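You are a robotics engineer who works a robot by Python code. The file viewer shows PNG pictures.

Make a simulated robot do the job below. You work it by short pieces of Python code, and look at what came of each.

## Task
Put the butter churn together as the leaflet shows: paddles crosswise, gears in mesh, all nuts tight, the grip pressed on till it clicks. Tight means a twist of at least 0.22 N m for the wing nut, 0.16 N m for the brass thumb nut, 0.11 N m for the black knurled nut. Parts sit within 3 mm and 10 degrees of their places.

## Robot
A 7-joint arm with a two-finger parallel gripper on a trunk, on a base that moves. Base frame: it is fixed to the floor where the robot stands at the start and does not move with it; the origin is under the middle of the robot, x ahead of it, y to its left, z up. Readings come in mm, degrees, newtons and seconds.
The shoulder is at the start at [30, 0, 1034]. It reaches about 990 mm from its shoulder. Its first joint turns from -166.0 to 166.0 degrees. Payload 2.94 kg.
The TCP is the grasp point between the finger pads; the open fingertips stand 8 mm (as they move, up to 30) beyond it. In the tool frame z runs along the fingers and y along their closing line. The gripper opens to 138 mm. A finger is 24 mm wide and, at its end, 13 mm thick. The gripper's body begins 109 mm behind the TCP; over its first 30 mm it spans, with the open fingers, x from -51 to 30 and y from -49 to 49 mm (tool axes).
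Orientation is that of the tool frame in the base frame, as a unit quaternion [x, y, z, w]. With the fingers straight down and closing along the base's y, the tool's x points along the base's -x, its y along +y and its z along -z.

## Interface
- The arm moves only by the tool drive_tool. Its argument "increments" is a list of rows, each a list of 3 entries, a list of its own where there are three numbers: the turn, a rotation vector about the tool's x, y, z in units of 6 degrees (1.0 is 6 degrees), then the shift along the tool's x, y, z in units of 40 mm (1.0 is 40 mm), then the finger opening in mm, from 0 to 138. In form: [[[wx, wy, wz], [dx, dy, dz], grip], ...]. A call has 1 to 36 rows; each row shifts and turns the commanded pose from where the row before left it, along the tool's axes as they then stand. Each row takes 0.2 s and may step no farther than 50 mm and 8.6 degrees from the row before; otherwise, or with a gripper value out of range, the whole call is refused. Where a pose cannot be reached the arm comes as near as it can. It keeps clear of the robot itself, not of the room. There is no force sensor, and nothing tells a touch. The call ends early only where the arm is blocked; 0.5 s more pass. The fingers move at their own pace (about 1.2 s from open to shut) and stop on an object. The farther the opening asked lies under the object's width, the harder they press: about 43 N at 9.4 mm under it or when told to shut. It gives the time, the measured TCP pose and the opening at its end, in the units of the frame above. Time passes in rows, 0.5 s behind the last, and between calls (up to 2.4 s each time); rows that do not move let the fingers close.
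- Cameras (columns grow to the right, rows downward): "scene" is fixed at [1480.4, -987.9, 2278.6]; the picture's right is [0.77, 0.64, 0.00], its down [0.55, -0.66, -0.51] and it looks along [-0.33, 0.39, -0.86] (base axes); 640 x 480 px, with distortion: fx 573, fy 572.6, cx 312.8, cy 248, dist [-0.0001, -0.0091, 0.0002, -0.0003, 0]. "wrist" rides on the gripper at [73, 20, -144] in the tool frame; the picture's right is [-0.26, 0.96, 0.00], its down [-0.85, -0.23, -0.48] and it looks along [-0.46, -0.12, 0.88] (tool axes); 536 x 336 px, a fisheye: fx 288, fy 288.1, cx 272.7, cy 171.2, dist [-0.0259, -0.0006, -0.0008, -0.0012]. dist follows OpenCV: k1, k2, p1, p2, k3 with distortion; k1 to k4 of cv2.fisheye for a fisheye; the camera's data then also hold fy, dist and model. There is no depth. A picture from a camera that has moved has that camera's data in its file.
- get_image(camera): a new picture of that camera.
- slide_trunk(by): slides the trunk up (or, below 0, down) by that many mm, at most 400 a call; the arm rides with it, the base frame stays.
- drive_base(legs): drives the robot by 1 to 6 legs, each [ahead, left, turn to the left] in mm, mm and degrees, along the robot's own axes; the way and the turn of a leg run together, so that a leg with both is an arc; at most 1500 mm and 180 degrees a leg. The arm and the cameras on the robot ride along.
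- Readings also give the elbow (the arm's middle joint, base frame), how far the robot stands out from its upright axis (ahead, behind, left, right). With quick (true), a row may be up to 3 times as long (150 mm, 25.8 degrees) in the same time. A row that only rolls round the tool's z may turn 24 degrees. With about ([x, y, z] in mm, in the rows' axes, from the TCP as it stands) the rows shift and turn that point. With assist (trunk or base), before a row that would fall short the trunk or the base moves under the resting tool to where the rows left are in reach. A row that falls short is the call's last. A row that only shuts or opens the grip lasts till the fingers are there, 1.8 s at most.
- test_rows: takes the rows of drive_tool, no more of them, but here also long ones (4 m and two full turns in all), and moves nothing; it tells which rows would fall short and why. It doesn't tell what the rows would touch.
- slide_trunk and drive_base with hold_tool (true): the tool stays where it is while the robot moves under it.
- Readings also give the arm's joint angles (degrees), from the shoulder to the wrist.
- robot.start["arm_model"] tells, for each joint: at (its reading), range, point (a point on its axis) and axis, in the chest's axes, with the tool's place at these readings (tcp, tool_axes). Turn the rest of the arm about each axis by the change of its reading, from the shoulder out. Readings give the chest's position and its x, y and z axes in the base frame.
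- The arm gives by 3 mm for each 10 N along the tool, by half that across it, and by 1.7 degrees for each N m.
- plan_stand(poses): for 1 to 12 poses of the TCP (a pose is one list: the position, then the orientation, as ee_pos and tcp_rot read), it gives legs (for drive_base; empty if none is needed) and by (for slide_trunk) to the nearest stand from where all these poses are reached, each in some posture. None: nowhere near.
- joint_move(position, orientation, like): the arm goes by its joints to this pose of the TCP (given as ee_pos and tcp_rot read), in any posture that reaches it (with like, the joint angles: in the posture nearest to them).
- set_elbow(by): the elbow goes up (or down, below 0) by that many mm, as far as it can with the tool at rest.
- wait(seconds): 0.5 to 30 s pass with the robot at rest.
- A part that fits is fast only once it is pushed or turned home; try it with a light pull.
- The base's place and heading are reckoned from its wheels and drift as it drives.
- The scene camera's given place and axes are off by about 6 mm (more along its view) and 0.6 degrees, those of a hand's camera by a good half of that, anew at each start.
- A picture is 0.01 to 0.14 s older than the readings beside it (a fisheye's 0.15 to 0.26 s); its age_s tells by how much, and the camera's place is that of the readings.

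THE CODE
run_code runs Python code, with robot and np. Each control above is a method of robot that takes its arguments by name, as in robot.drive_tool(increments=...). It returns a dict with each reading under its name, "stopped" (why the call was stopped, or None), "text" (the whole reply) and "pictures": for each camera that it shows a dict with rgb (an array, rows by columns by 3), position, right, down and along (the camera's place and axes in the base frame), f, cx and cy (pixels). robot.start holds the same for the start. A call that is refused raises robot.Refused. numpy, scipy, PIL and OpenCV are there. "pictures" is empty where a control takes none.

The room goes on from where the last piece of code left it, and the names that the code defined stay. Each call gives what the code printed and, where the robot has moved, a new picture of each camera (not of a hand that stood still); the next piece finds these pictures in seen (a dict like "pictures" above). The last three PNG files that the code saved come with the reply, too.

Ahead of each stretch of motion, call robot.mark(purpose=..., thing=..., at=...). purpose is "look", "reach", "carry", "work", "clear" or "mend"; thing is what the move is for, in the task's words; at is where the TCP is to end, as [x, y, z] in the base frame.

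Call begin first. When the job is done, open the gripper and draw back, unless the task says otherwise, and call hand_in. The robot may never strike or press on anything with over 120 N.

Request:
begin()

```text
The code runs in /workdir/runs/start0.
clock: 0.0
ee_pos: [357.9, -364.3, 1241.5]
tcp_rot: [0.0, 1.0, 0.0, 0.0]
finger_gap: 138.0
joint angles: [52.8, 24.7, 9.6, 42.8, -4.3, 112.7, -45.8]
elbow: [142.6, -138.7, 1346.2]
trunk travel left (down, up): [-254.0, 200.0]
robot x, y, heading: [-0.2, 2.6, -0.1]
stands out: [409.0, 283.0, 283.0, 458.0]
chest position: [-1.3, -0.7, 1034.5]
chest axes: [[1.0, 0.0, 0.0], [0.0, 1.0, 0.0], [0.0, 0.0, 1.0]]
at 0 s; pictures: scene, wrist
```

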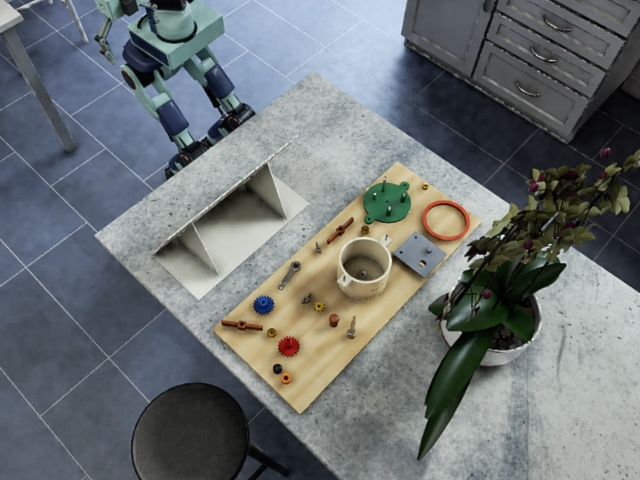

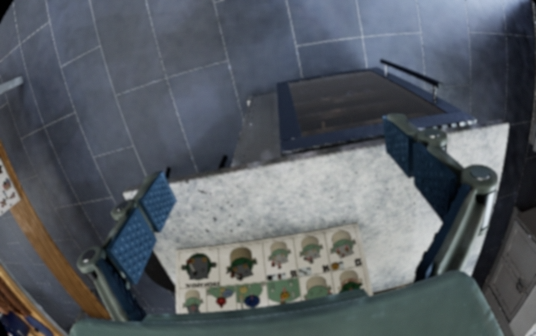

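```python
import cv2, json
from PIL import Image
s=robot.start
for k,v in s.items():
    if k!='pictures': print(k, v)
for c,p in s['pictures'].items():
    print(c,{k:(v if k!='rgb' else v.shape) for k,v in p.items()})
def save(img,name,scale=1,box=None):
    im=Image.fromarray(img)
    if box: im=im.crop(box)
    im=im.resize((int(im.width*scale),int(im.height*scale)),Image.BICUBIC)
    im.save(name)
save(s['pictures']['scene']['rgb'],'a.png',4,(200,140,500,420))
save(s['pictures']['wrist']['rgb'],'b.png',5,(160,210,390,330))
import os; print(os.getcwd(), os.listdir('.'))
```

```text
stopped None
text clock: 0.0
ee_pos: [357.9, -364.3, 1241.5]
tcp_rot: [0.0, 1.0, 0.0, 0.0]
finger_gap: 138.0
joint angles: [52.8, 24.7, 9.6, 42.8, -4.3, 112.7, -45.8]
elbow: [142.6, -138.7, 1346.2]
trunk travel left (down, up): [-254.0, 200.0]
robot x, y, heading: [-0.2, 2.6, -0.1]
stands out: [409.0, 283.0, 283.0, 458.0]
chest position: [-1.3, -0.7, 1034.5]
chest axes: [[1.0, 0.0, 0.0], [0.0, 1.0, 0.0], [0.0, 0.0, 1.0]]
clock 0.0
ee_pos [357.9, -364.3, 1241.5]
tcp_rot [0.0, 1.0, 0.0, 0.0]
finger_gap 138.0
joint angles [52.8, 24.7, 9.6, 42.8, -4.3, 112.7, -45.8]
elbow [142.6, -138.7, 1346.2]
trunk travel left (down, up) [-254.0, 200.0]
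robot x, y, heading [-0.2, 2.6, -0.1]
stands out [409.0, 283.0, 283.0, 458.0]
chest position [-1.3, -0.7, 1034.5]
chest axes [[1.0, 0.0, 0.0], [0.0, 1.0, 0.0], [0.0, 0.0, 1.0]]
arm_model {'at': [52.83, 24.69, 9.56, 42.81, -4.31, 112.74, -45.78], 'range': [[-164.0, 164.0], [-84.0, 118.0], [-147.0, 147.0], [2.0, 147.0], [-164.0, 164.0], [-115.0, 115.0], [-172.0, 172.0]], 'point': [[30.0, 0.0, -140.0], [30.0, 0.0, 0.0], [57.3, -36.0, 98.1], [143.9, -140.8, 313.0], [204.9, -207.2, 387.7], [357.9, -364.6, 479.8], [357.9, -364.6, 409.8]], 'axis': [[0.0, 0.0, -1.0], [0.7969, 0.6041, 0.0], [0.2524, -0.3329, 0.9086], [0.6946, 0.716, 0.0694], [0.6429, -0.6612, 0.3866], [0.7169, 0.6972, 0.0], [0.0001, -0.0001, -1.0]], 'slides': [False, False, False, False, False, False, False], 'tcp': [357.9, -364.6, 207.8], 'tool_axes': [[-1.0, 0.0004, -0.0001], [0.0004, 1.0, -0.0001], [0.0001, -0.0001, -1.0]]}
scene {'position': array([1480.4, -987.9, 2278.6]), 'right': array([0.7663, 0.6425, 0.    ]), 'down': array([ 0.5532, -0.6598, -0.5086]), 'along': array([-0.3268,  0.3898, -0.861 ]), 'f': 573.0, 'cx': 312.8, 'cy': 248.0, 'fy': 572.6, 'dist': array([-0.0001, -0.0091,  0.0002, -0.0003,  0.    ]), 'model': 'radial', 'age_s': 0.08, 'rgb': (480, 640, 3)}
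wrist {'position': array([ 284.3, -344.4, 1386.3]), 'right': array([2.631e-01, 9.648e-01, 1.000e-04]), 'down': array([ 0.848 , -0.2313,  0.4769]), 'along': array([ 0.46  , -0.1254, -0.8789]), 'f': 288.0, 'cx': 272.7, 'cy': 171.2, 'fy': 288.1, 'dist': array([-0.0259, -0.0006, -0.0008, -0.0012]), 'model': 'fisheye', 'age_s': 0.203, 'rgb': (336, 536, 3)}
/workdir/runs/start0 ['now.json', '.link', '.new', 'a.png', '.mark', '.shown', 'printed.txt', 'pics', 'b.png']
at 0 s; pictures: a.png, b.png
```

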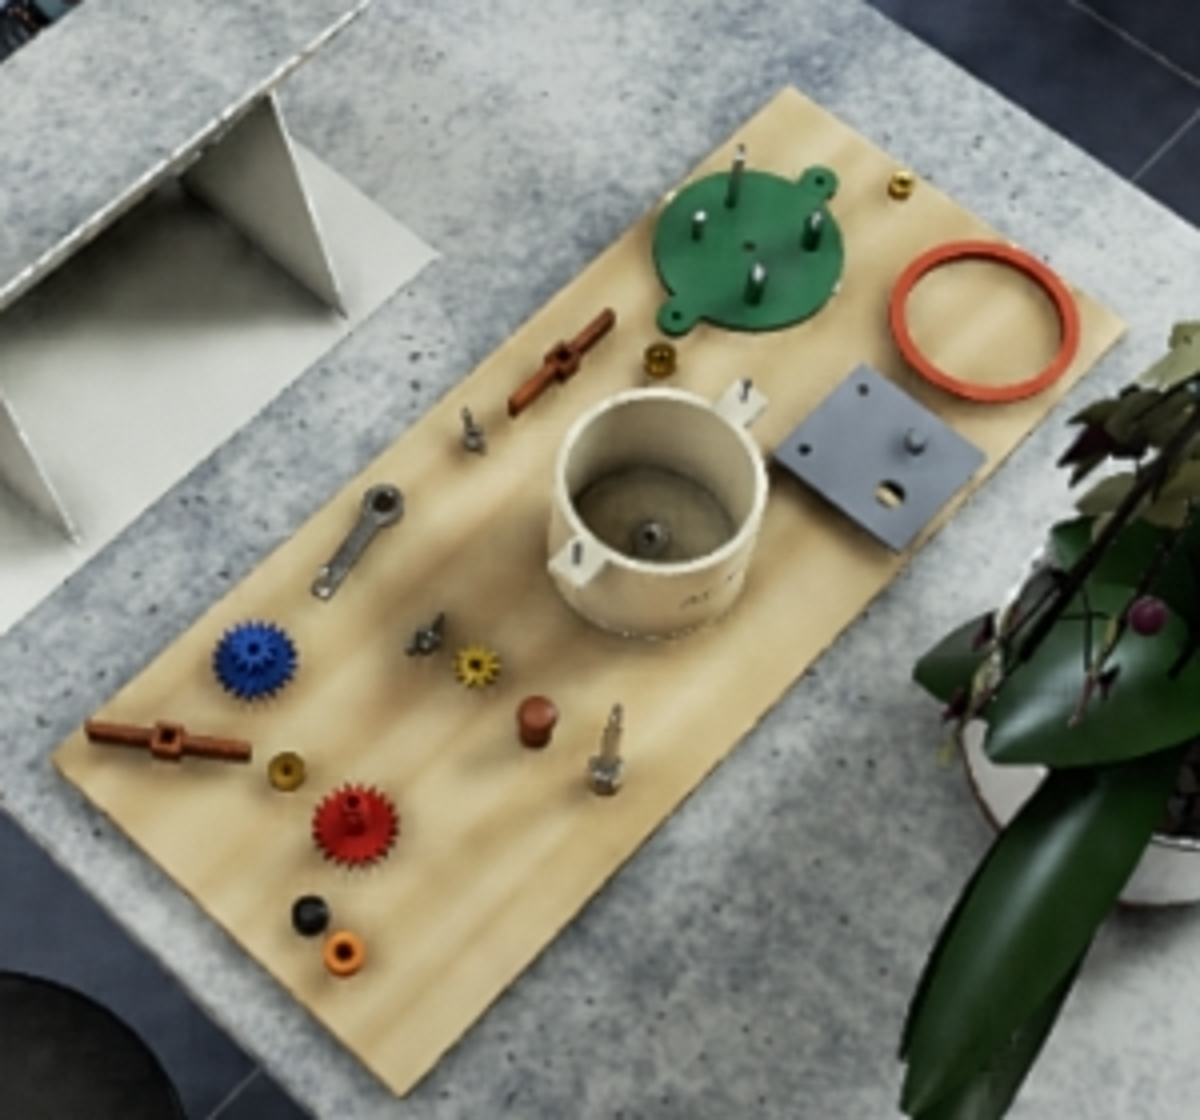

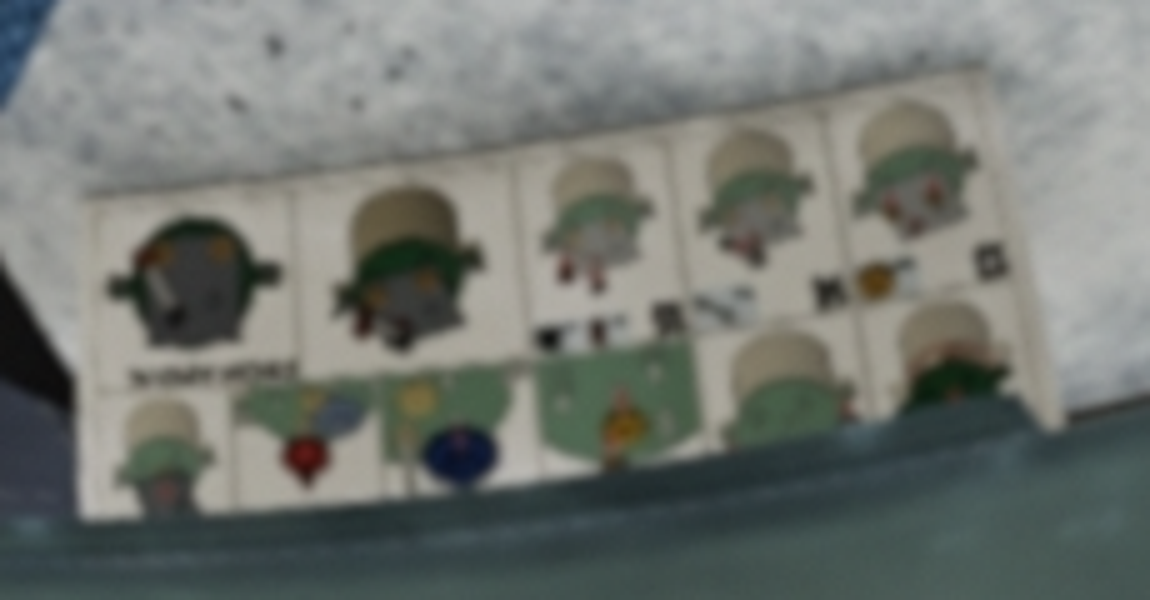

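```python
from scipy.spatial.transform import Rotation as Rot
np.set_printoptions(precision=2,suppress=True,linewidth=150)
def KD(p):
    return np.array([[p['f'],0,p['cx']],[0,p['fy'],p['cy']],[0,0,1.]]), np.array(p['dist'],float)
def camR(p):
    R=np.array([p['right'],p['down'],p['along']],float).T
    u,_,vt=np.linalg.svd(R); return u@vt
def ray(p,uv):
    K,D=KD(p); uv=np.array(uv,float).reshape(-1,1,2)
    if p['model']=='fisheye':
        x=(uv[:,0,0]-K[0,2])/K[0,0]; y=(uv[:,0,1]-K[1,2])/K[1,1]
        td=np.hypot(x,y); t=td.copy()
        for _ in range(20): t=td/(1+D[0]*t**2+D[1]*t**4+D[2]*t**6+D[3]*t**8)
        s_=np.sin(t)/np.maximum(td,1e-9)
        d=np.stack([x*s_,y*s_,np.cos(t)],1)
    else:
        n=cv2.undistortPoints(uv,K,D)[:,0]
        d=np.c_[n,np.ones(len(n))]; d/=np.linalg.norm(d,axis=1)[:,None]
    return d@camR(p).T
def proj(p,P):
    K,D=KD(p); P=np.array(P,float).reshape(-1,3)
    c=(P-p['position'])@camR(p)
    if p['model']=='fisheye':
        r=np.hypot(c[:,0],c[:,1]); t=np.arctan2(r,c[:,2])
        td=t*(1+D[0]*t**2+D[1]*t**4+D[2]*t**6+D[3]*t**8)
        k=td/np.maximum(r,1e-9)
        return np.stack([K[0,0]*c[:,0]*k+K[0,2],K[1,1]*c[:,1]*k+K[1,2]],1)
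    x=c[:,0]/c[:,2]; y=c[:,1]/c[:,2]; r2=x*x+y*y
    k=1+D[0]*r2+D[1]*r2**2+D[4]*r2**3
    xd=x*k+2*D[2]*x*y+D[3]*(r2+2*x*x); yd=y*k+D[2]*(r2+2*y*y)+2*D[3]*x*y
    return np.stack([K[0,0]*xd+K[0,2],K[1,1]*yd+K[1,2]],1)
def onz(p,uv,z):
    d=ray(p,uv); o=np.array(p['position'])
    r=o+d*((z-o[2])/d[:,2])[:,None]
    return r[0] if np.ndim(uv)==1 else r
def tri(obs):
    A=np.zeros((3,3)); b=np.zeros(3)
    for p,uv in obs:
        d=ray(p,uv)[0]; M=np.eye(3)-np.outer(d,d); A+=M; b+=M@p['position']
    X=np.linalg.solve(A,b)
    return X,[np.round(proj(p,X)[0]-uv,1) for p,uv in obs]
S0=s['pictures']['scene']; W0=s['pictures']['wrist']
print(tri([(S0,(95,236)),(W0,(124,191))]))
print(tri([(S0,(317,73)),(W0,(510,123))]))
save(W0['rgb'],'b.png',2.5)
save(S0['rgb'],'a.png',4,(80,60,380,320))
```

```text
(array([ 485.07, -730.31,  927.05]), [array([2.5, 0.1]), array([-2.8, -0.6])])
(array([547.52, 141.28, 928.63]), [array([-1. ,  2.6]), array([3.4, 0.1])])
at 0 s; pictures: b.png, a.png
```

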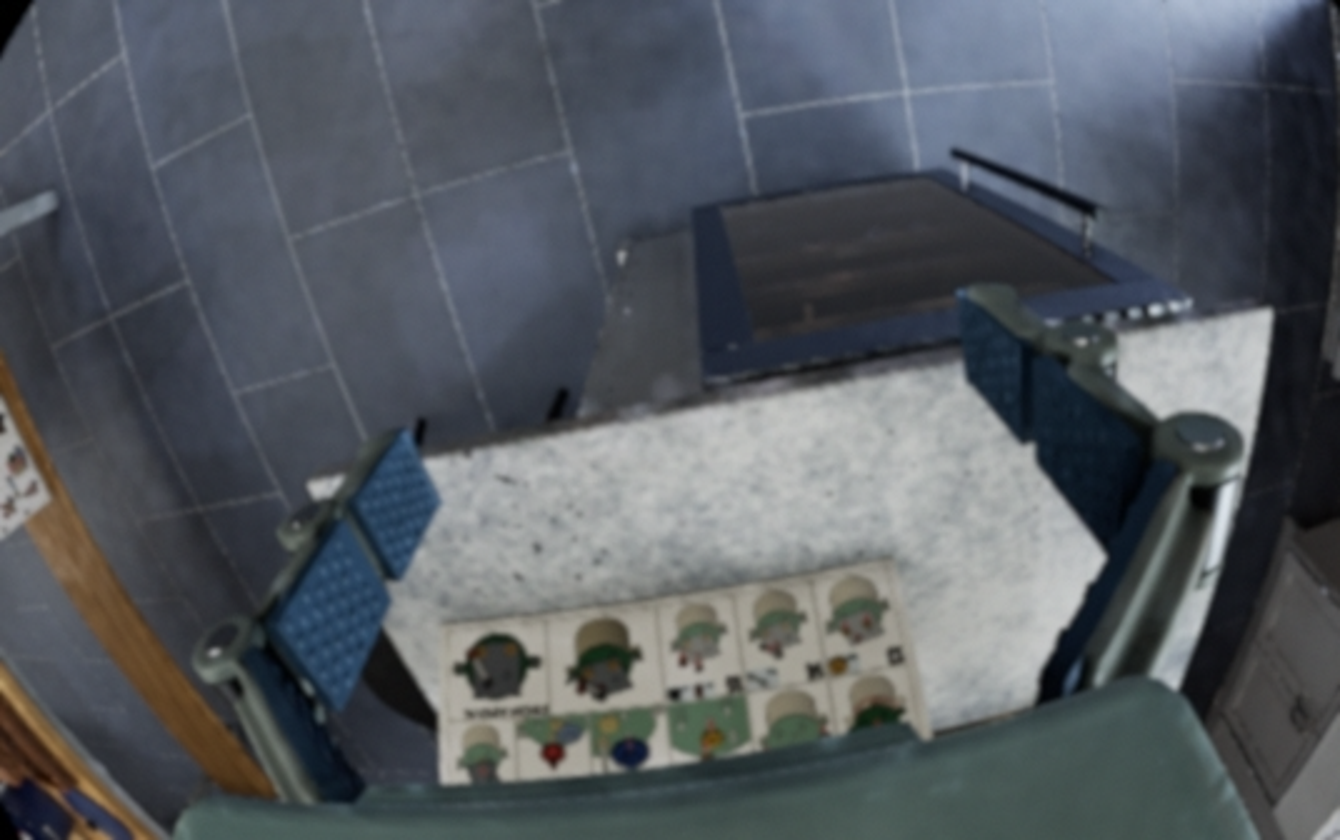

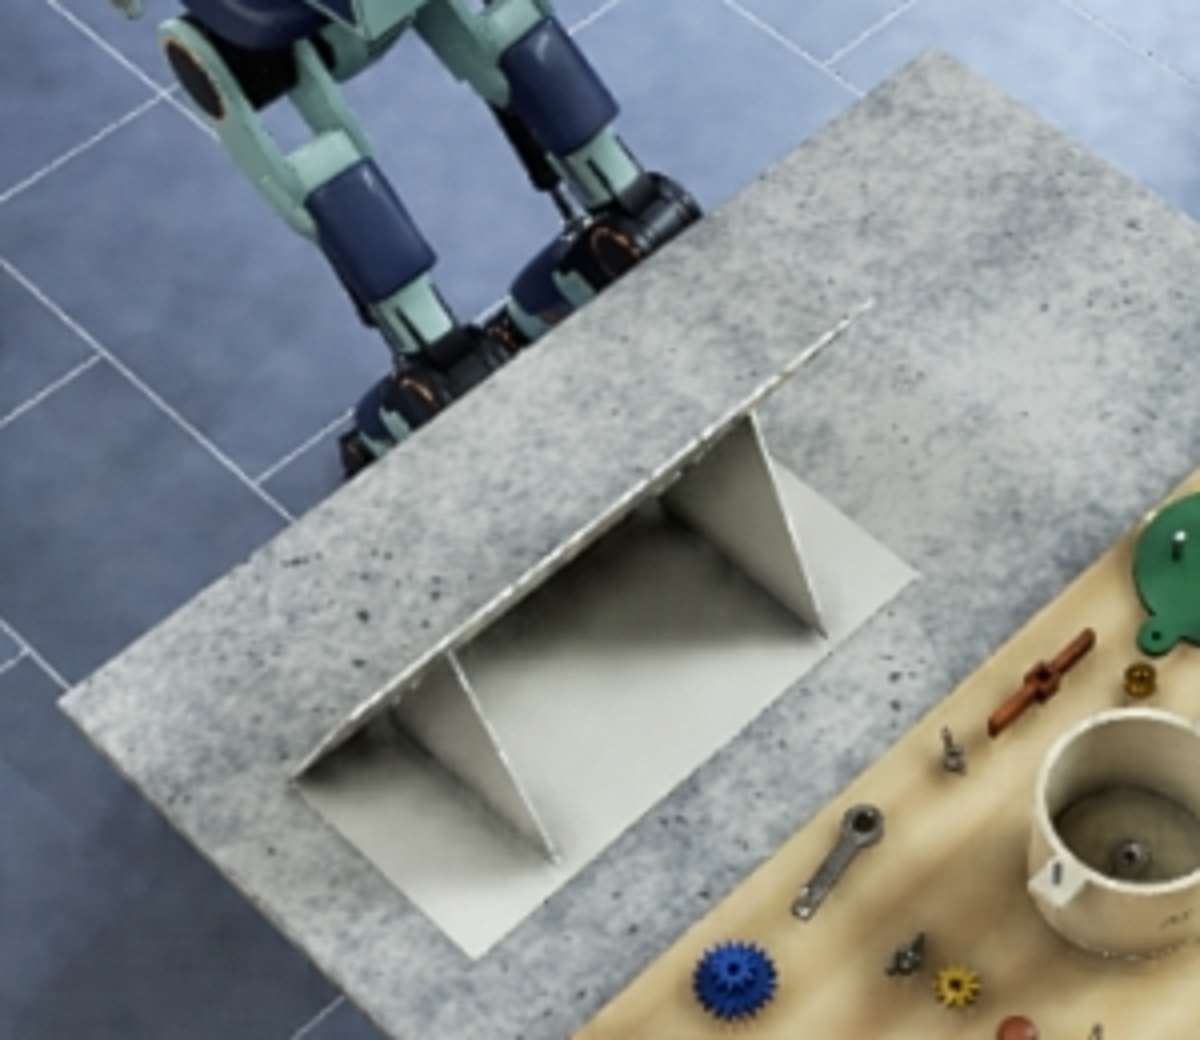

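```python
def c4(x,y): return (200+x/4-0.375,140+y/4-0.375)
L=dict(bA=(52,765),bB=(792,86),bC=(1128,326),bD=(400,1097),lid=(749,245),seal=(985,322),nutb=(901,187),plate=(880,455),pot=(650,537),nut2=(660,362),pad1=(562,362),wing1=(472,440),crank=(383,503),crank2=(322,592),wing2=(427,642),yel=(476,668),grip=(536,735),shaft=(604,783),blue=(255,662),pad2=(168,742),br3=(287,772),red=(355,826),black=(310,917),orange=(344,955))
for k,v in L.items(): print(k,onz(S0,c4(*v),935))
for k,v in dict(t1=(95,236),t2=(317,73),t3=(340,479),t4=(640,305),lf1=(154,255),lf2=(198,299),lf3=(309,204),plant=(490,330)).items(): print(k,onz(S0,v,925))
print('stool',onz(S0,(190,440),650))
print(onz(W0,(177,249),925),onz(W0,(357,224),925))
for z in (1050,1100,1150,1200): print(z,onz(S0,(298,135),z),onz(S0,(154,255),z))
```

```text
bA [ 933.14 -726.27  935.  ]
bB [970.84  14.94 935.  ]
bC [1276.72   -8.63  935.  ]
bD [1235.02 -742.85  935.  ]
lid [1032.22 -123.24  935.  ]
seal [1198.09  -70.21  935.  ]
nutb [1086.42  -10.52  935.  ]
plate [1203.07 -206.71  935.  ]
pot [1121.98 -356.73  935.  ]
nut2 [1043.61 -243.1   935.  ]
pad1 [ 991.52 -286.78  935.  ]
wing1 [ 983.81 -375.18  935.  ]
crank [ 969.44 -451.02  935.  ]
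crank2 [ 982.36 -526.93  935.  ]
wing2 [1058.32 -510.31  935.  ]
yel [1094.34 -504.14  935.  ]
grip [1153.01 -515.49  935.  ]
shaft [1205.87 -513.36  935.  ]
blue [ 982.76 -592.17  935.  ]
pad2 [ 978.16 -668.27  935.  ]
br3 [1049.22 -635.08  935.  ]
red [1105.37 -634.58  935.  ]
black [1122.82 -695.81  935.  ]
orange [1154.17 -700.28  935.  ]
t1 [ 478.12 -734.12  925.  ]
t2 [539.79 155.96 925.  ]
t3 [1395.11 -792.24  925.  ]
t4 [1727.74   38.8   925.  ]
lf1 [ 649.46 -669.98  925.  ]
lf2 [ 836.65 -685.73  925.  ]
lf3 [ 863.85 -269.52  925.  ]
plant [1465.2 -271.8  925. ]
stool [ 998.07 -939.12  650.  ]
[ 665.19 -678.06  925.  ] [ 696.07 -270.91  925.  ]
1050 [ 744.24 -174.78 1050.  ] [ 726.19 -699.34 1050.  ]
1100 [ 774.2  -207.87 1100.  ] [ 756.89 -711.08 1100.  ]
1150 [ 804.16 -240.96 1150.  ] [ 787.58 -722.83 1150.  ]
1200 [ 834.12 -274.05 1200.  ] [ 818.28 -734.57 1200.  ]
at 0 s; pictures: none, as the robot has not moved
```

```python
q=[0,1,0,0]
def ps(P):
    r=robot.plan_stand(poses=[list(map(float,p))+q for p in P]); return r['text']
print('pot',ps([[1122,-357,1000],[1122,-357,1150]]))
print('lid',ps([[1032,-123,950]]))
print('red',ps([[1105,-634,950]]))
print('pot+lid',ps([[1122,-357,1100],[1032,-123,950],[1198,-70,950],[1086,-10,950]]))
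print('pot+red',ps([[1122,-357,1100],[1105,-634,950],[1154,-700,950],[978,-668,950]]))
print('all',ps([[1122,-357,1100],[1154,-700,950],[978,-668,950],[1198,-70,950],[1086,-10,950]]))
save(S0['rgb'],'a.png',5,(60,0,290,190))
```

```text
pot legs: None
by: None
lid legs: [[1125.0, 375.0, 0.0]]
by: 0.0
red legs: [[525.0, -975.0, 0.0]]
by: 100.0
pot+lid legs: None
by: None
pot+red legs: None
by: None
all legs: None
by: None
at 0 s; pictures: scene, wrist, a.png
```

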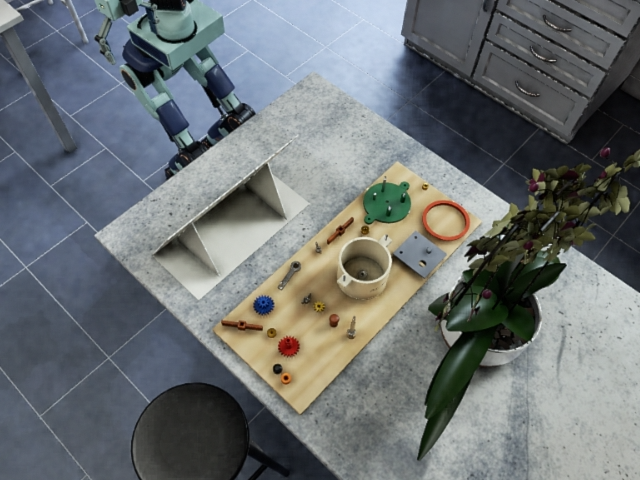

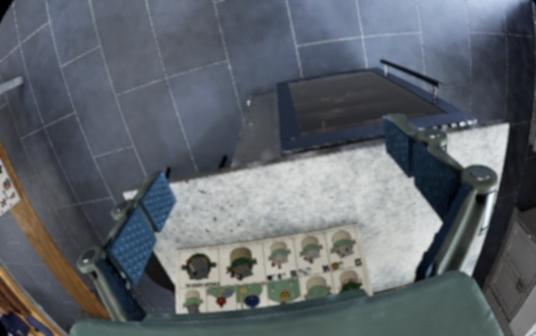

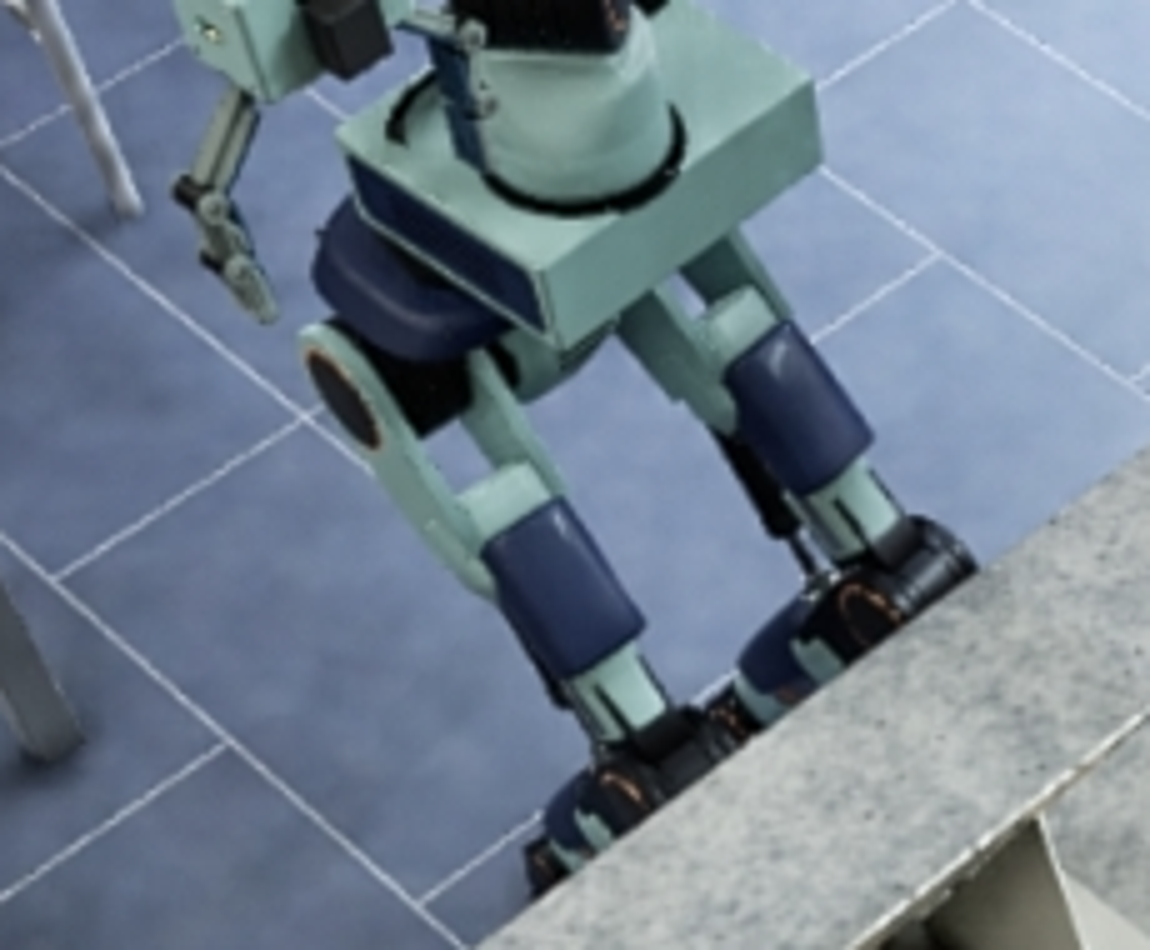

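```python
import time
def ps(P,q=(0,1,0,0)):
    r=robot.plan_stand(poses=[list(map(float,p))+list(q) for p in P]); return (r['legs'],r['by'])
t=time.time()
for y in (-100,-200,-250,-300,-330,-357,-400,-450,-500,-600,-700):
    print(y,ps([[1122,y,950]]), ps([[1000,y,950]]), ps([[1250,y,950]]), round(time.time()-t))
```

```text
-100 ([[975.0, 450.0, 0.0]], 100.0) ([[825.0, 450.0, 0.0]], 100.0) ([[1125.0, 375.0, 0.0]], 0.0) 1
-200 ([[1125.0, 375.0, 0.0]], 100.0) ([[1125.0, 375.0, 0.0]], 100.0) ([[1125.0, 375.0, 0.0]], 100.0) 2
-250 ([[1125.0, 375.0, 0.0]], 100.0) ([[1125.0, 375.0, 0.0]], 100.0) ([[1125.0, 375.0, 0.0]], 100.0) 3
-300 ([[1125.0, 375.0, 0.0], [0.0, 0.0, -15.0]], 100.0) ([[1125.0, 375.0, 0.0], [0.0, 0.0, -60.0]], 100.0) ([[1200.0, 375.0, 0.0], [0.0, 0.0, -15.0]], 100.0) 4
-330 (None, None) (None, None) (None, None) 5
-357 (None, None) (None, None) (None, None) 6
-400 (None, None) ([[525.0, -900.0, 0.0], [0.0, 0.0, 60.0]], 100.0) (None, None) 7
-450 (None, None) ([[525.0, -900.0, 0.0], [0.0, 0.0, 60.0]], 100.0) (None, None) 7
-500 (None, None) ([[525.0, -900.0, 0.0], [0.0, 0.0, 60.0]], 100.0) (None, None) 9
-600 ([[525.0, -900.0, 0.0], [0.0, 0.0, 60.0]], 100.0) ([[525.0, -975.0, 0.0]], 100.0) (None, None) 10
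-700 ([[525.0, -975.0, 0.0]], 100.0) ([[525.0, -900.0, 0.0]], -100.0) (None, None) 10
at 0 s; pictures: scene, wrist
```

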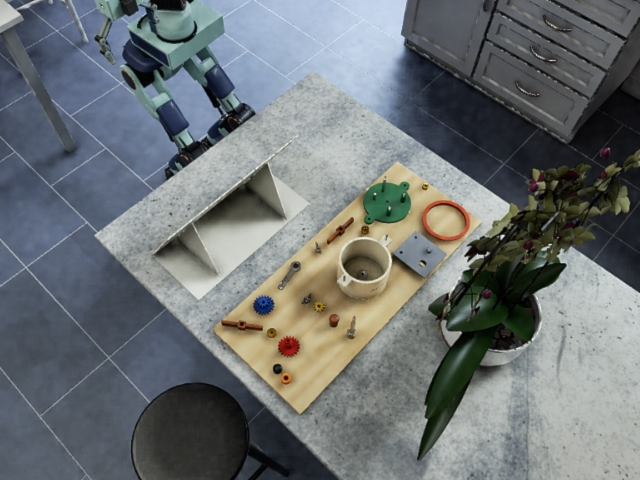

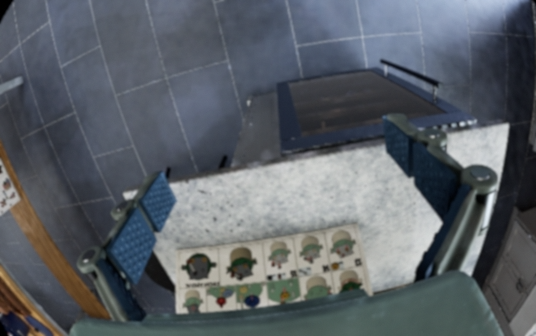

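```python
for P in ([1500,-1500,950],[1800,-1300,950],[2000,-1200,950],[1600,-800,1100],[1400,-700,1100],[1500,-600,1100],[2000,200,1100],[1800,0,1100],[2500,-1200,1000]):
    print(P,ps([P]))
print('cab corner',onz(W0,(247,98),0),onz(W0,(247,98),100), onz(W0,(231,166),890))
print('stool foot',onz(S0,(287,472),0))
for z in (600,650,700,750):
    print(z,onz(S0,[(133,437),(249,437),(191,383)],z))
r=robot.test_rows(increments=[[[0,0,0],[-(720-358)/40,364/40,(1241.5-1000)/40],138]]); print(r['text'])
r=robot.test_rows(increments=[[[0,0,0],[-(735-358)/40,364/40,(1241.5-800)/40],138]]); print(r['text'])
r=robot.test_rows(increments=[[[0,0,0],[-(700-358)/40,364/40,(1241.5-900)/40],138]]); print(r['text'])
```

```text
[1500, -1500, 950] (None, None)
[1800, -1300, 950] (None, None)
[2000, -1200, 950] (None, None)
[1600, -800, 1100] (None, None)
[1400, -700, 1100] (None, None)
[1500, -600, 1100] (None, None)
[2000, 200, 1100] (None, None)
[1800, 0, 1100] (None, None)
[2500, -1200, 1000] (None, None)
cab corner [ 580.94 -556.42    0.  ] [ 559.54 -541.12  100.  ] [ 511.45 -490.86  890.  ]
stool foot [1169.01 -766.99    0.  ]
600 [[  852.89 -1036.18   600.  ]
 [ 1105.96  -823.93   600.  ]
 [  865.65  -820.7    600.  ]]
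650 [[  871.58 -1034.74   650.  ]
 [ 1117.12  -828.81   650.  ]
 [  883.96  -825.68   650.  ]]
700 [[  890.27 -1033.3    700.  ]
 [ 1128.27  -833.7    700.  ]
 [  902.27  -830.66   700.  ]]
750 [[  908.96 -1031.86   750.  ]
 [ 1139.42  -838.58   750.  ]
 [  920.58  -835.64   750.  ]]
would fall short: row 1 (row 1: the arm is stretched; short by 34.0 mm and 0.0 degrees; the last pose is in reach with the trunk moved by 50.0 mm; with assist the robot looks for a place from which the rows are in reach)
every row is in reach
every row is in reach
at 0 s; pictures: scene, wrist
```

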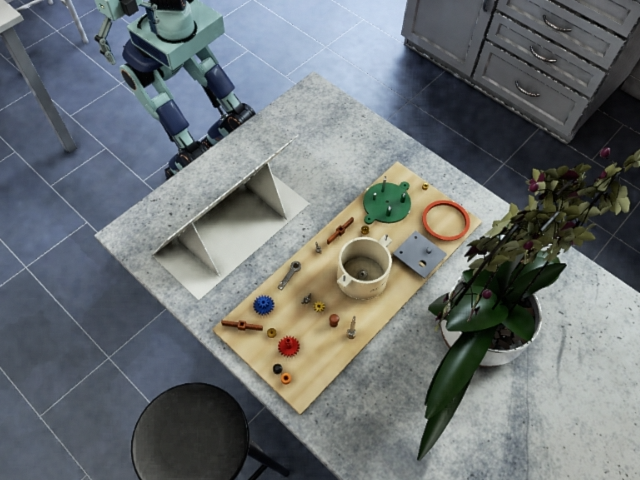

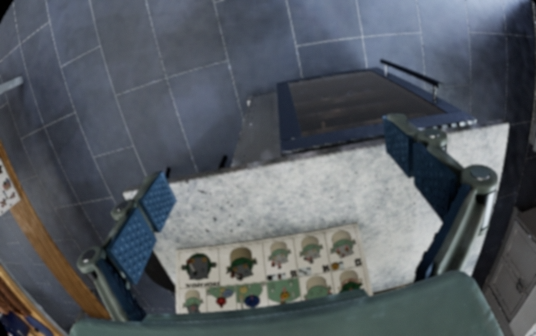

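```python
print('table leg',onz(S0,(70,151),0),'table top',onz(S0,(21,22),750),onz(S0,(0,35),750))
print('chair leg',onz(S0,(86,43),0))
print('cabinet',onz(S0,(404,45),0),onz(S0,(571,143),0))
for z in (450,750,900): print(z,onz(W0,[(0,143),(30,205),(70,265),(110,318)],z))
print(onz(W0,(22,80),0))
def rect(p,look,up,fov=90,n=900,m=None):
    m=m or n
    z=np.array(look,float); z/=np.linalg.norm(z); x=np.cross(z,up); x/=np.linalg.norm(x); y=np.cross(z,x)
    f=n/2/np.tan(np.radians(fov/2)); u,v=np.meshgrid(np.arange(n)-n/2,np.arange(m)-m/2)
    d=u[...,None]*x+v[...,None]*y+f*z
    uv=proj(p,p['position']+d.reshape(-1,3)).reshape(m,n,2).astype(np.float32)
    return cv2.remap(p['rgb'],uv[...,0],uv[...,1],cv2.INTER_CUBIC)
save(rect(W0,[0.2,-1,-1],[0,0,1],80),'a.png')
```

```text
table leg [-711.36 -313.51    0.  ] table top [-688.18 -239.68  750.  ] [-686.51 -340.39  750.  ]
chair leg [-1300.72   260.07     0.  ]
cabinet [ 138.02 1443.21    0.  ] [1235.   1388.89    0.  ]
450 [[  226.94 -1835.37   450.  ]
 [  623.41 -1855.05   450.  ]
 [ 1083.17 -1870.73   450.  ]
 [ 1643.56 -1954.49   450.  ]]
750 [[  245.32 -1357.65   750.  ]
 [  514.76 -1371.02   750.  ]
 [  827.21 -1381.68   750.  ]
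 [ 1208.04 -1438.6    750.  ]]
900 [[  254.51 -1118.79   900.  ]
 [  460.43 -1129.01   900.  ]
 [  699.22 -1137.15   900.  ]
 [  990.28 -1180.65   900.  ]]
[  -80.55 -1951.44     0.  ]
at 0 s; pictures: a.png
```

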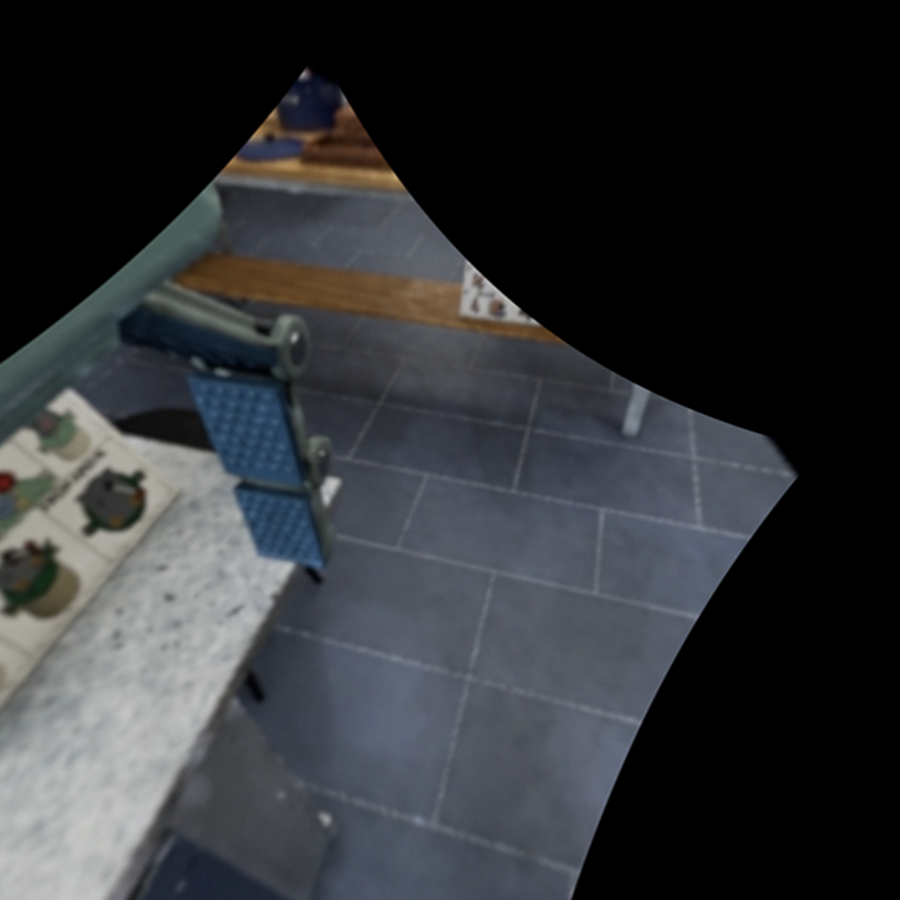

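```python
from scipy.spatial.transform import Slerp
import pickle
class St: pass
st=St(); st.p=np.array(s['ee_pos'],float); st.R=Rot.from_quat(s['tcp_rot']); st.g=138.; st.last=s
# camera in tool frame (from the start data)
Rt0=Rot.from_quat(s['tcp_rot']).as_matrix()
CAM_R=Rt0.T@camR(W0); CAM_p=Rt0.T@(W0['position']-np.array(s['ee_pos']))
print(CAM_p,CAM_R)
def upd(r,sync=False):
    st.last=r; st.mp=np.array(r['ee_pos'],float); st.mR=Rot.from_quat(r['tcp_rot']); st.gap=r['finger_gap']
    if sync: st.p=st.mp.copy(); st.R=st.mR
    return r
def brief(r):
    e=(st.mR*st.R.inv()).as_rotvec(degrees=True)
    print('t',r['clock'],'pos',r['ee_pos'],'err',np.round(st.mp-st.p,1),'rot err',np.round(e,2),'gap',r['finger_gap'],'J',r['joint angles'],'base',r['robot x, y, heading'],'stop',r['stopped'])
def rows_from(poses,p0=None,R0=None):
    p=st.p if p0 is None else p0; R=st.R if R0 is None else R0; rows=[]
    for (p1,R1,g) in poses:
        d=R.inv().apply(np.array(p1)-p); w=(R.inv()*R1).as_rotvec(degrees=True)
        rows.append([[float(x) for x in w/6],[float(x) for x in d/40],float(g)]); p=np.array(p1,float); R=R1
    return rows
def seg(p0,R0,p1,R1,g0,g1,v=45,w=8,n=None):
    p0=np.array(p0,float); p1=np.array(p1,float)
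    rv=(R0.inv()*R1).as_rotvec(); a=np.degrees(np.linalg.norm(rv)); d=np.linalg.norm(p1-p0)
    n=n or max(1,int(np.ceil(max(d/v,a/w))))
    return [(p0+(p1-p0)*k/n,R0*Rot.from_rotvec(rv*k/n),g1) for k in range(1,n+1)]
def plan(wps):
    p,R,g=st.p,st.R,st.g; out=[]
    for w in wps:
        p1=np.array(w.get('p',p),float); R1=w.get('R',R); g1=w.get('g',g)
        out+=seg(p,R,p1,R1,g,g1,w.get('v',45),w.get('w',8),w.get('n')); p,R,g=p1,R1,g1
    return out
def run(poses,show=True,**kw):
    for i in range(0,len(poses),36):
        ch=poses[i:i+36]
        r=robot.drive_tool(increments=rows_from(ch),**kw)
        st.p,st.R,st.g=np.array(ch[-1][0],float),ch[-1][1],ch[-1][2]
        upd(r)
        if r['stopped']:
            print('STOPPED',r['text']); upd(r,True); break
    if show: brief(r)
    return r
def go(*wps,**kw): return run(plan(wps),**kw)
def test(*wps):
    po=plan(wps)
    if len(po)>36: po=[po[int(i)] for i in np.linspace(0,len(po)-1,36)]
    t=robot.test_rows(increments=rows_from(po))['text']; print(t); return 'every row' in t
def tool_for_cam(cpos,look,down):
    z=np.array(look,float); z/=np.linalg.norm(z); y=np.array(down,float); y-=z*(y@z); y/=np.linalg.norm(y); x=np.cross(y,z)
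    R=np.c_[x,y,z]@CAM_R.T
    return np.array(cpos)-R@CAM_p, Rot.from_matrix(R)
PICS={}
def snap(name,cam='wrist'):
    p=robot.get_image(camera=cam)['pictures'][cam]; PICS[name]=p; p['tcp']=st.mp.copy(); p['tR']=st.mR
    return p
lv=np.array([0.863,-0.066,-0.5]); lu=np.array([0.4985,-0.038,0.866]); lb=np.array([680,-475,925.])
P,R=tool_for_cam(lb+200*lu-255*lv,lv,lu); print(P,R.as_matrix())
robot.mark(purpose='look',thing='leaflet',at=[float(x) for x in P])
r=upd(robot.drive_base(legs=[[170,-330,0]]),True); print(r['text'])
if test(dict(p=P,R=R)):
    go(dict(p=P,R=R))
    p=snap('leaf1'); save(p['rgb'][::-1,::-1],'a.png',3)
```

```text
[  73.6   19.9 -144.8] [[-0.26 -0.85 -0.46]
 [ 0.96 -0.23 -0.13]
 [-0.   -0.48  0.88]]
[ 699.91 -476.34 1142.09] [[-0.84 -0.15  0.52]
 [-0.2   0.98 -0.04]
 [-0.5  -0.14 -0.85]]
clock: 3.7
ee_pos: [524.9, -708.5, 1240.6]
tcp_rot: [0.004, 1.0, 0.0, 0.0]
finger_gap: 138.0
joint angles: [52.8, 24.7, 9.6, 42.8, -4.3, 112.8, -45.8]
elbow: [312.6, -484.2, 1347.7]
trunk travel left (down, up): [-254.0, 200.0]
robot x, y, heading: [171.4, -335.9, -0.5]
stands out: [409.0, 283.0, 283.0, 457.0]
chest position: [170.7, -341.0, 1032.6]
chest axes: [[1.0, -0.0084, 0.0002], [0.0084, 1.0, -0.0001], [-0.0002, 0.0001, 1.0]]
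every row is in reach
t 5.5 pos [701.0, -473.6, 1142.0] err [ 1.1  2.7 -0.1] rot err [ 0.   -0.08 -0.27] gap 138.0 J [39.2, -1.0, 20.8, 99.8, 9.9, 50.7, -33.6] base [171.5, -336.2, -0.5] stop None
at 5 s; pictures: scene, wrist, a.png
```

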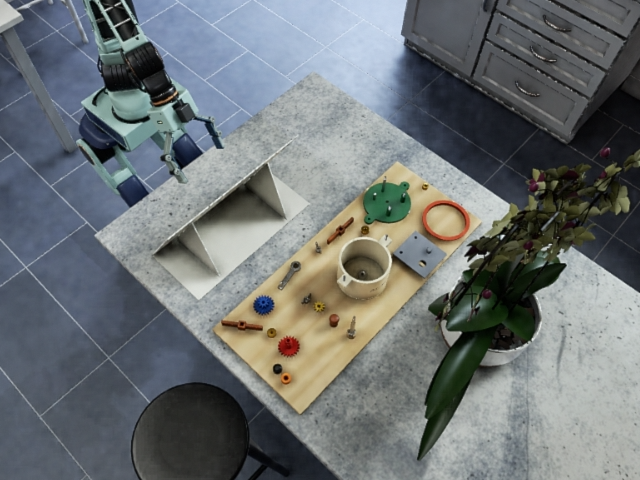

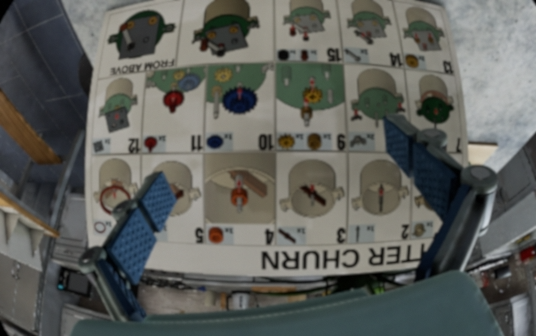

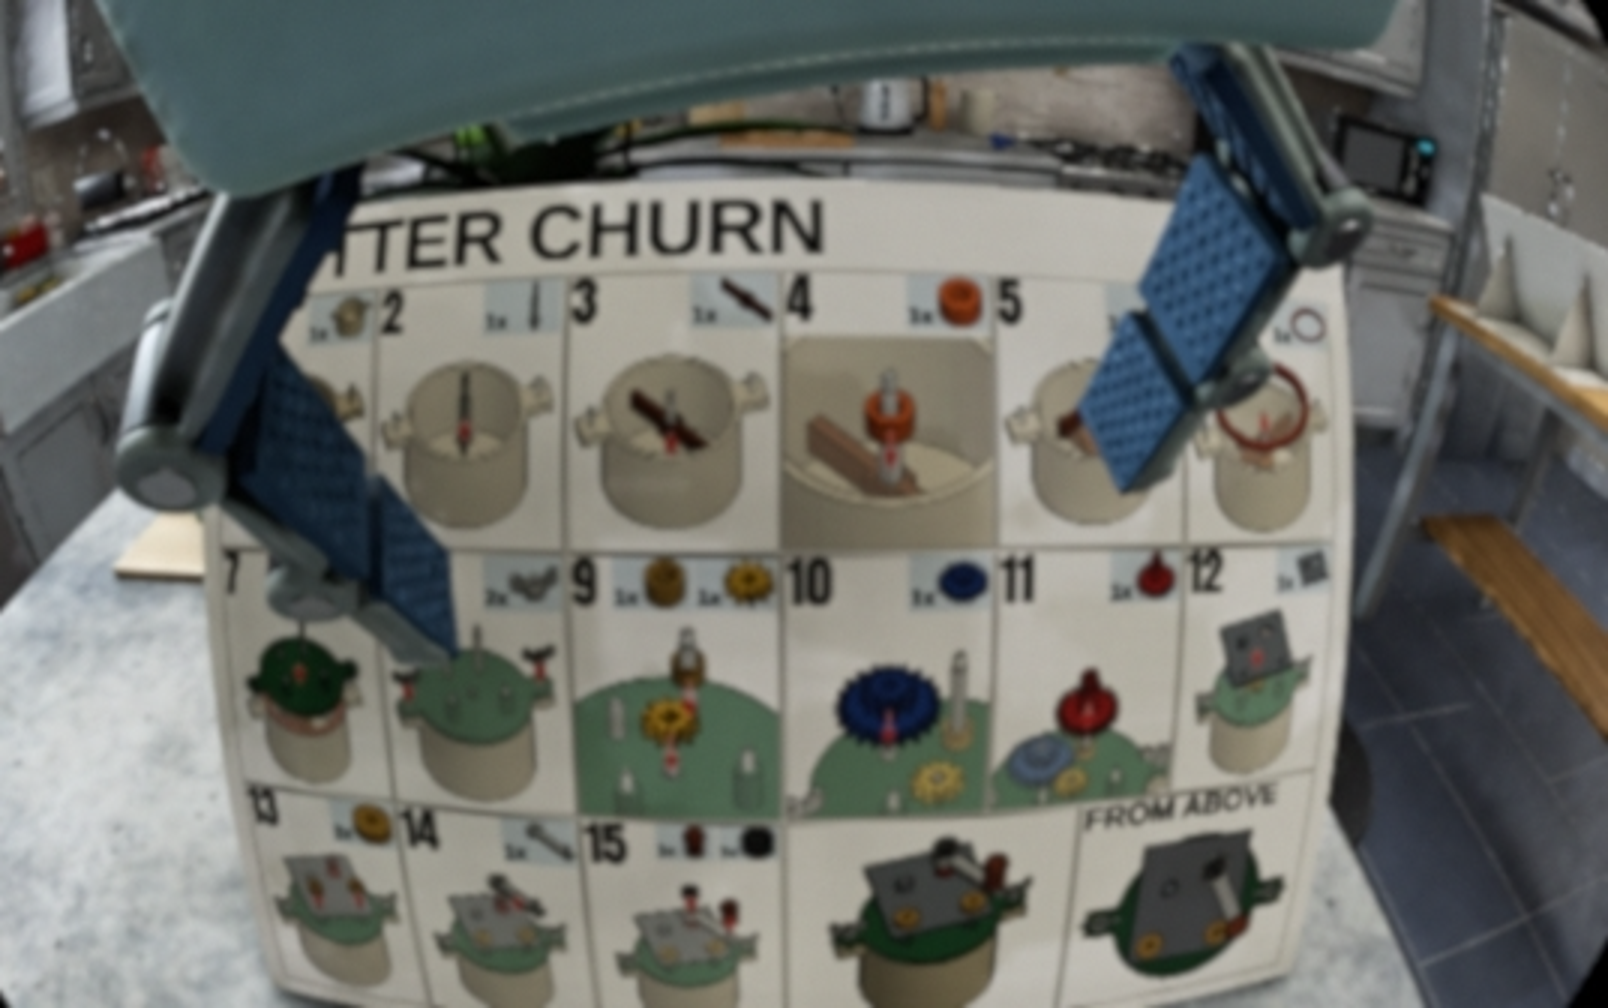

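```python
def snapn(name,n=6,cam='wrist'):
    ps_=[robot.get_image(camera=cam)['pictures'][cam] for _ in range(n)]
    p=dict(ps_[-1]); p['f32']=np.mean([q['rgb'].astype(np.float32) for q in ps_],0); p['rgb']=np.clip(p['f32']+0.5,0,255).astype(np.uint8)
    p['tcp']=st.mp.copy(); p['tR']=st.mR; p['sd']=float(np.std([q['rgb'].astype(np.float32) for q in ps_],0).mean()); p['J']=st.last['joint angles']
    PICS[name]=p; return p
def sharpen(img,sig=1.1,k=0.01):
    img=img.astype(np.float32); pad=16; a=np.pad(img,((pad,pad),(pad,pad),(0,0)),mode='reflect')
    fy=np.fft.fftfreq(a.shape[0])[:,None]; fx=np.fft.fftfreq(a.shape[1])[None]
    H=np.exp(-2*np.pi**2*sig**2*(fx**2+fy**2)); G=H*(1+k)/(H*H+k)
    o=np.real(np.fft.ifft2(np.fft.fft2(a,axes=(0,1))*G[...,None],axes=(0,1)))
    return o[pad:-pad,pad:-pad].astype(np.float32)
def planeview(p,o,ex,ey,w,h,sc,img=None,gain=1.0):
    u,v=np.meshgrid((np.arange(int(w*sc))+0.5)/sc-w/2,(np.arange(int(h*sc))+0.5)/sc-h/2)
    P=np.array(o,float)+u[...,None]*np.array(ex)+v[...,None]*np.array(ey)
    uv=proj(p,P.reshape(-1,3)).reshape(*u.shape,2).astype(np.float32)
    im=p.get('f32',p['rgb']) if img is None else img
    return np.clip(cv2.remap(im.astype(np.float32),uv[...,0],uv[...,1],cv2.INTER_CUBIC)*gain,0,255).astype(np.uint8)
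p=snapn('leaf1',8); print(p['sd'])
sh=sharpen(p['f32'],1.1,0.005)
le=np.array([-0.076,-0.997,0])
save(planeview(p,lb+150*lu,le,-lu,450,340,3.6,sh,1.4),'a.png')
```

```text
5.5152106285095215
at 5 s; pictures: a.png
```

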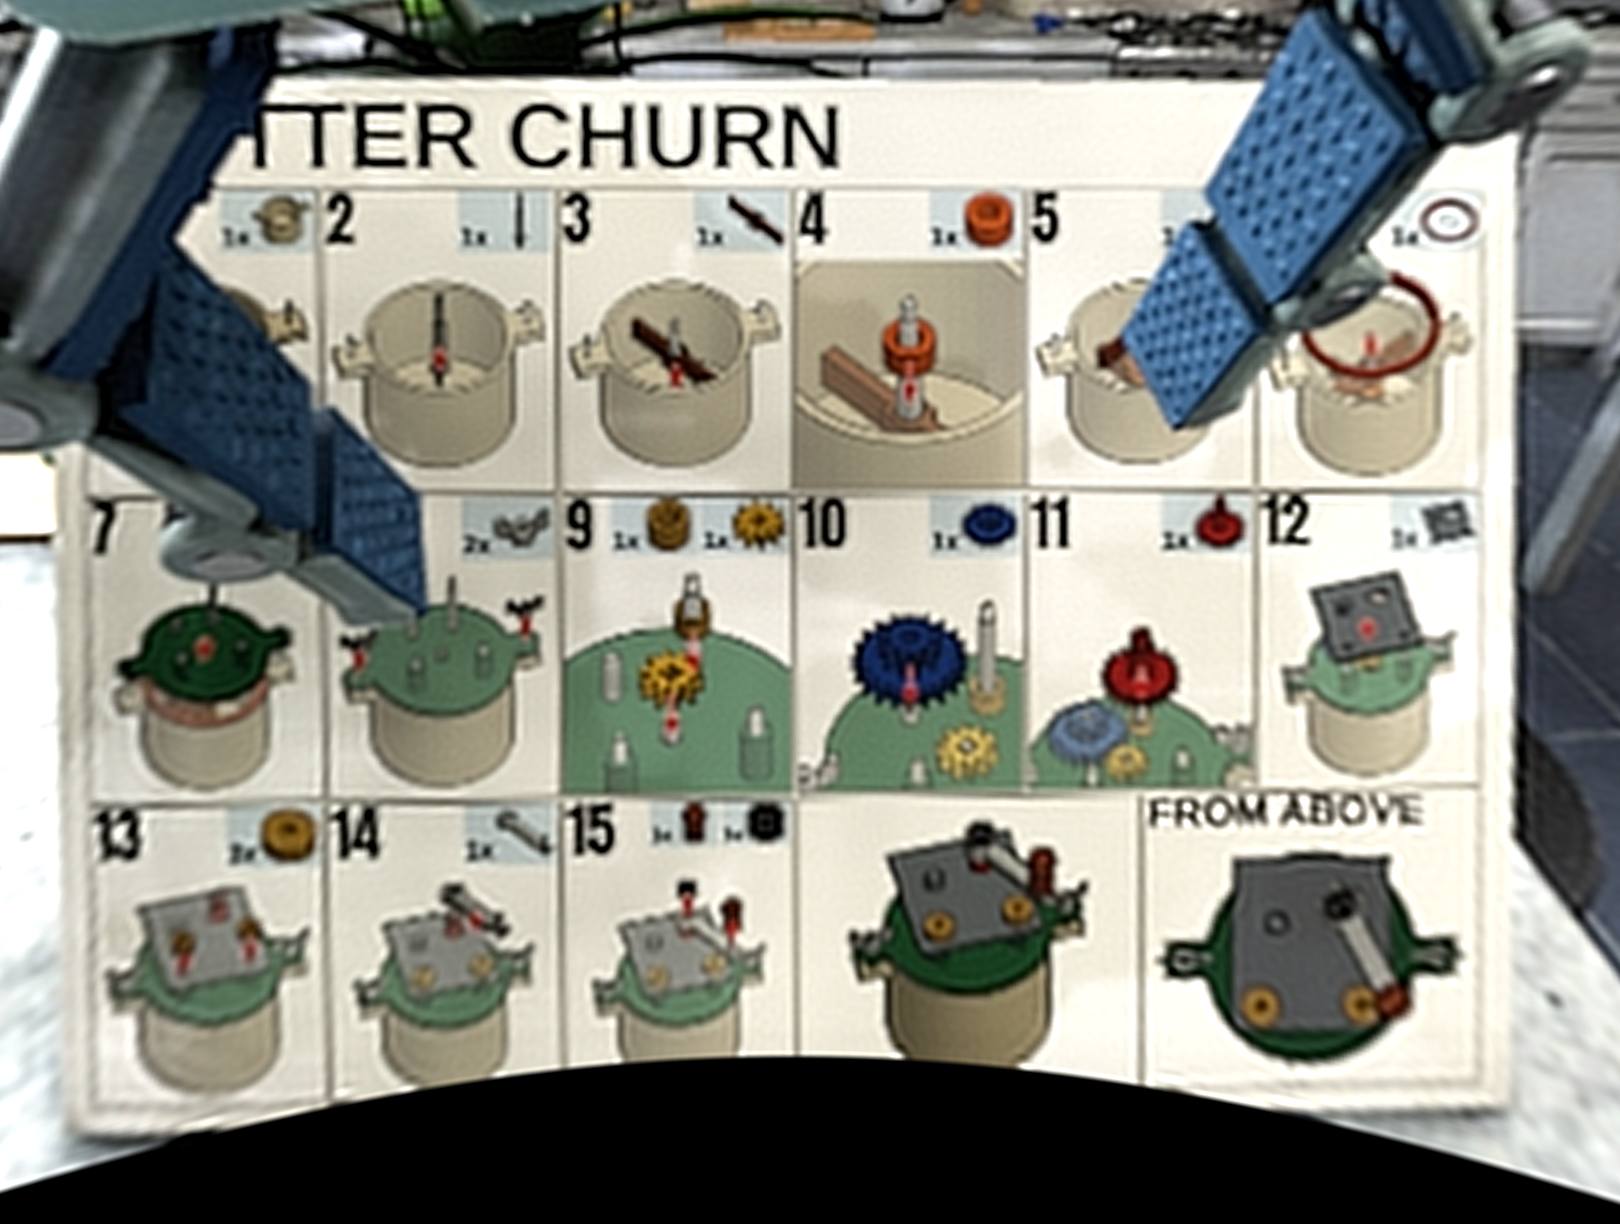

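```python
t=time.time()
p=snapn('leaf1',30); print(time.time()-t)
sh=sharpen(p['f32'],1.1,0.002)
save(planeview(p,lb+190*lu-30*le,le,-lu,220,180,7,sh,1.25),'a.png')
save(planeview(p,lb+105*lu+70*le,le,-lu,280,180,6,sh,1.25),'b.png')
S1=snapn('scene1',20,'scene'); print(S1['sd'])
save(np.clip(sharpen(S1['f32'],0.6,0.01),0,255).astype(np.uint8),'c.png',6,(210,160,485,410))
```

```text
17.15549397468567
0.7360424995422363
at 5 s; pictures: a.png, b.png, c.png
```

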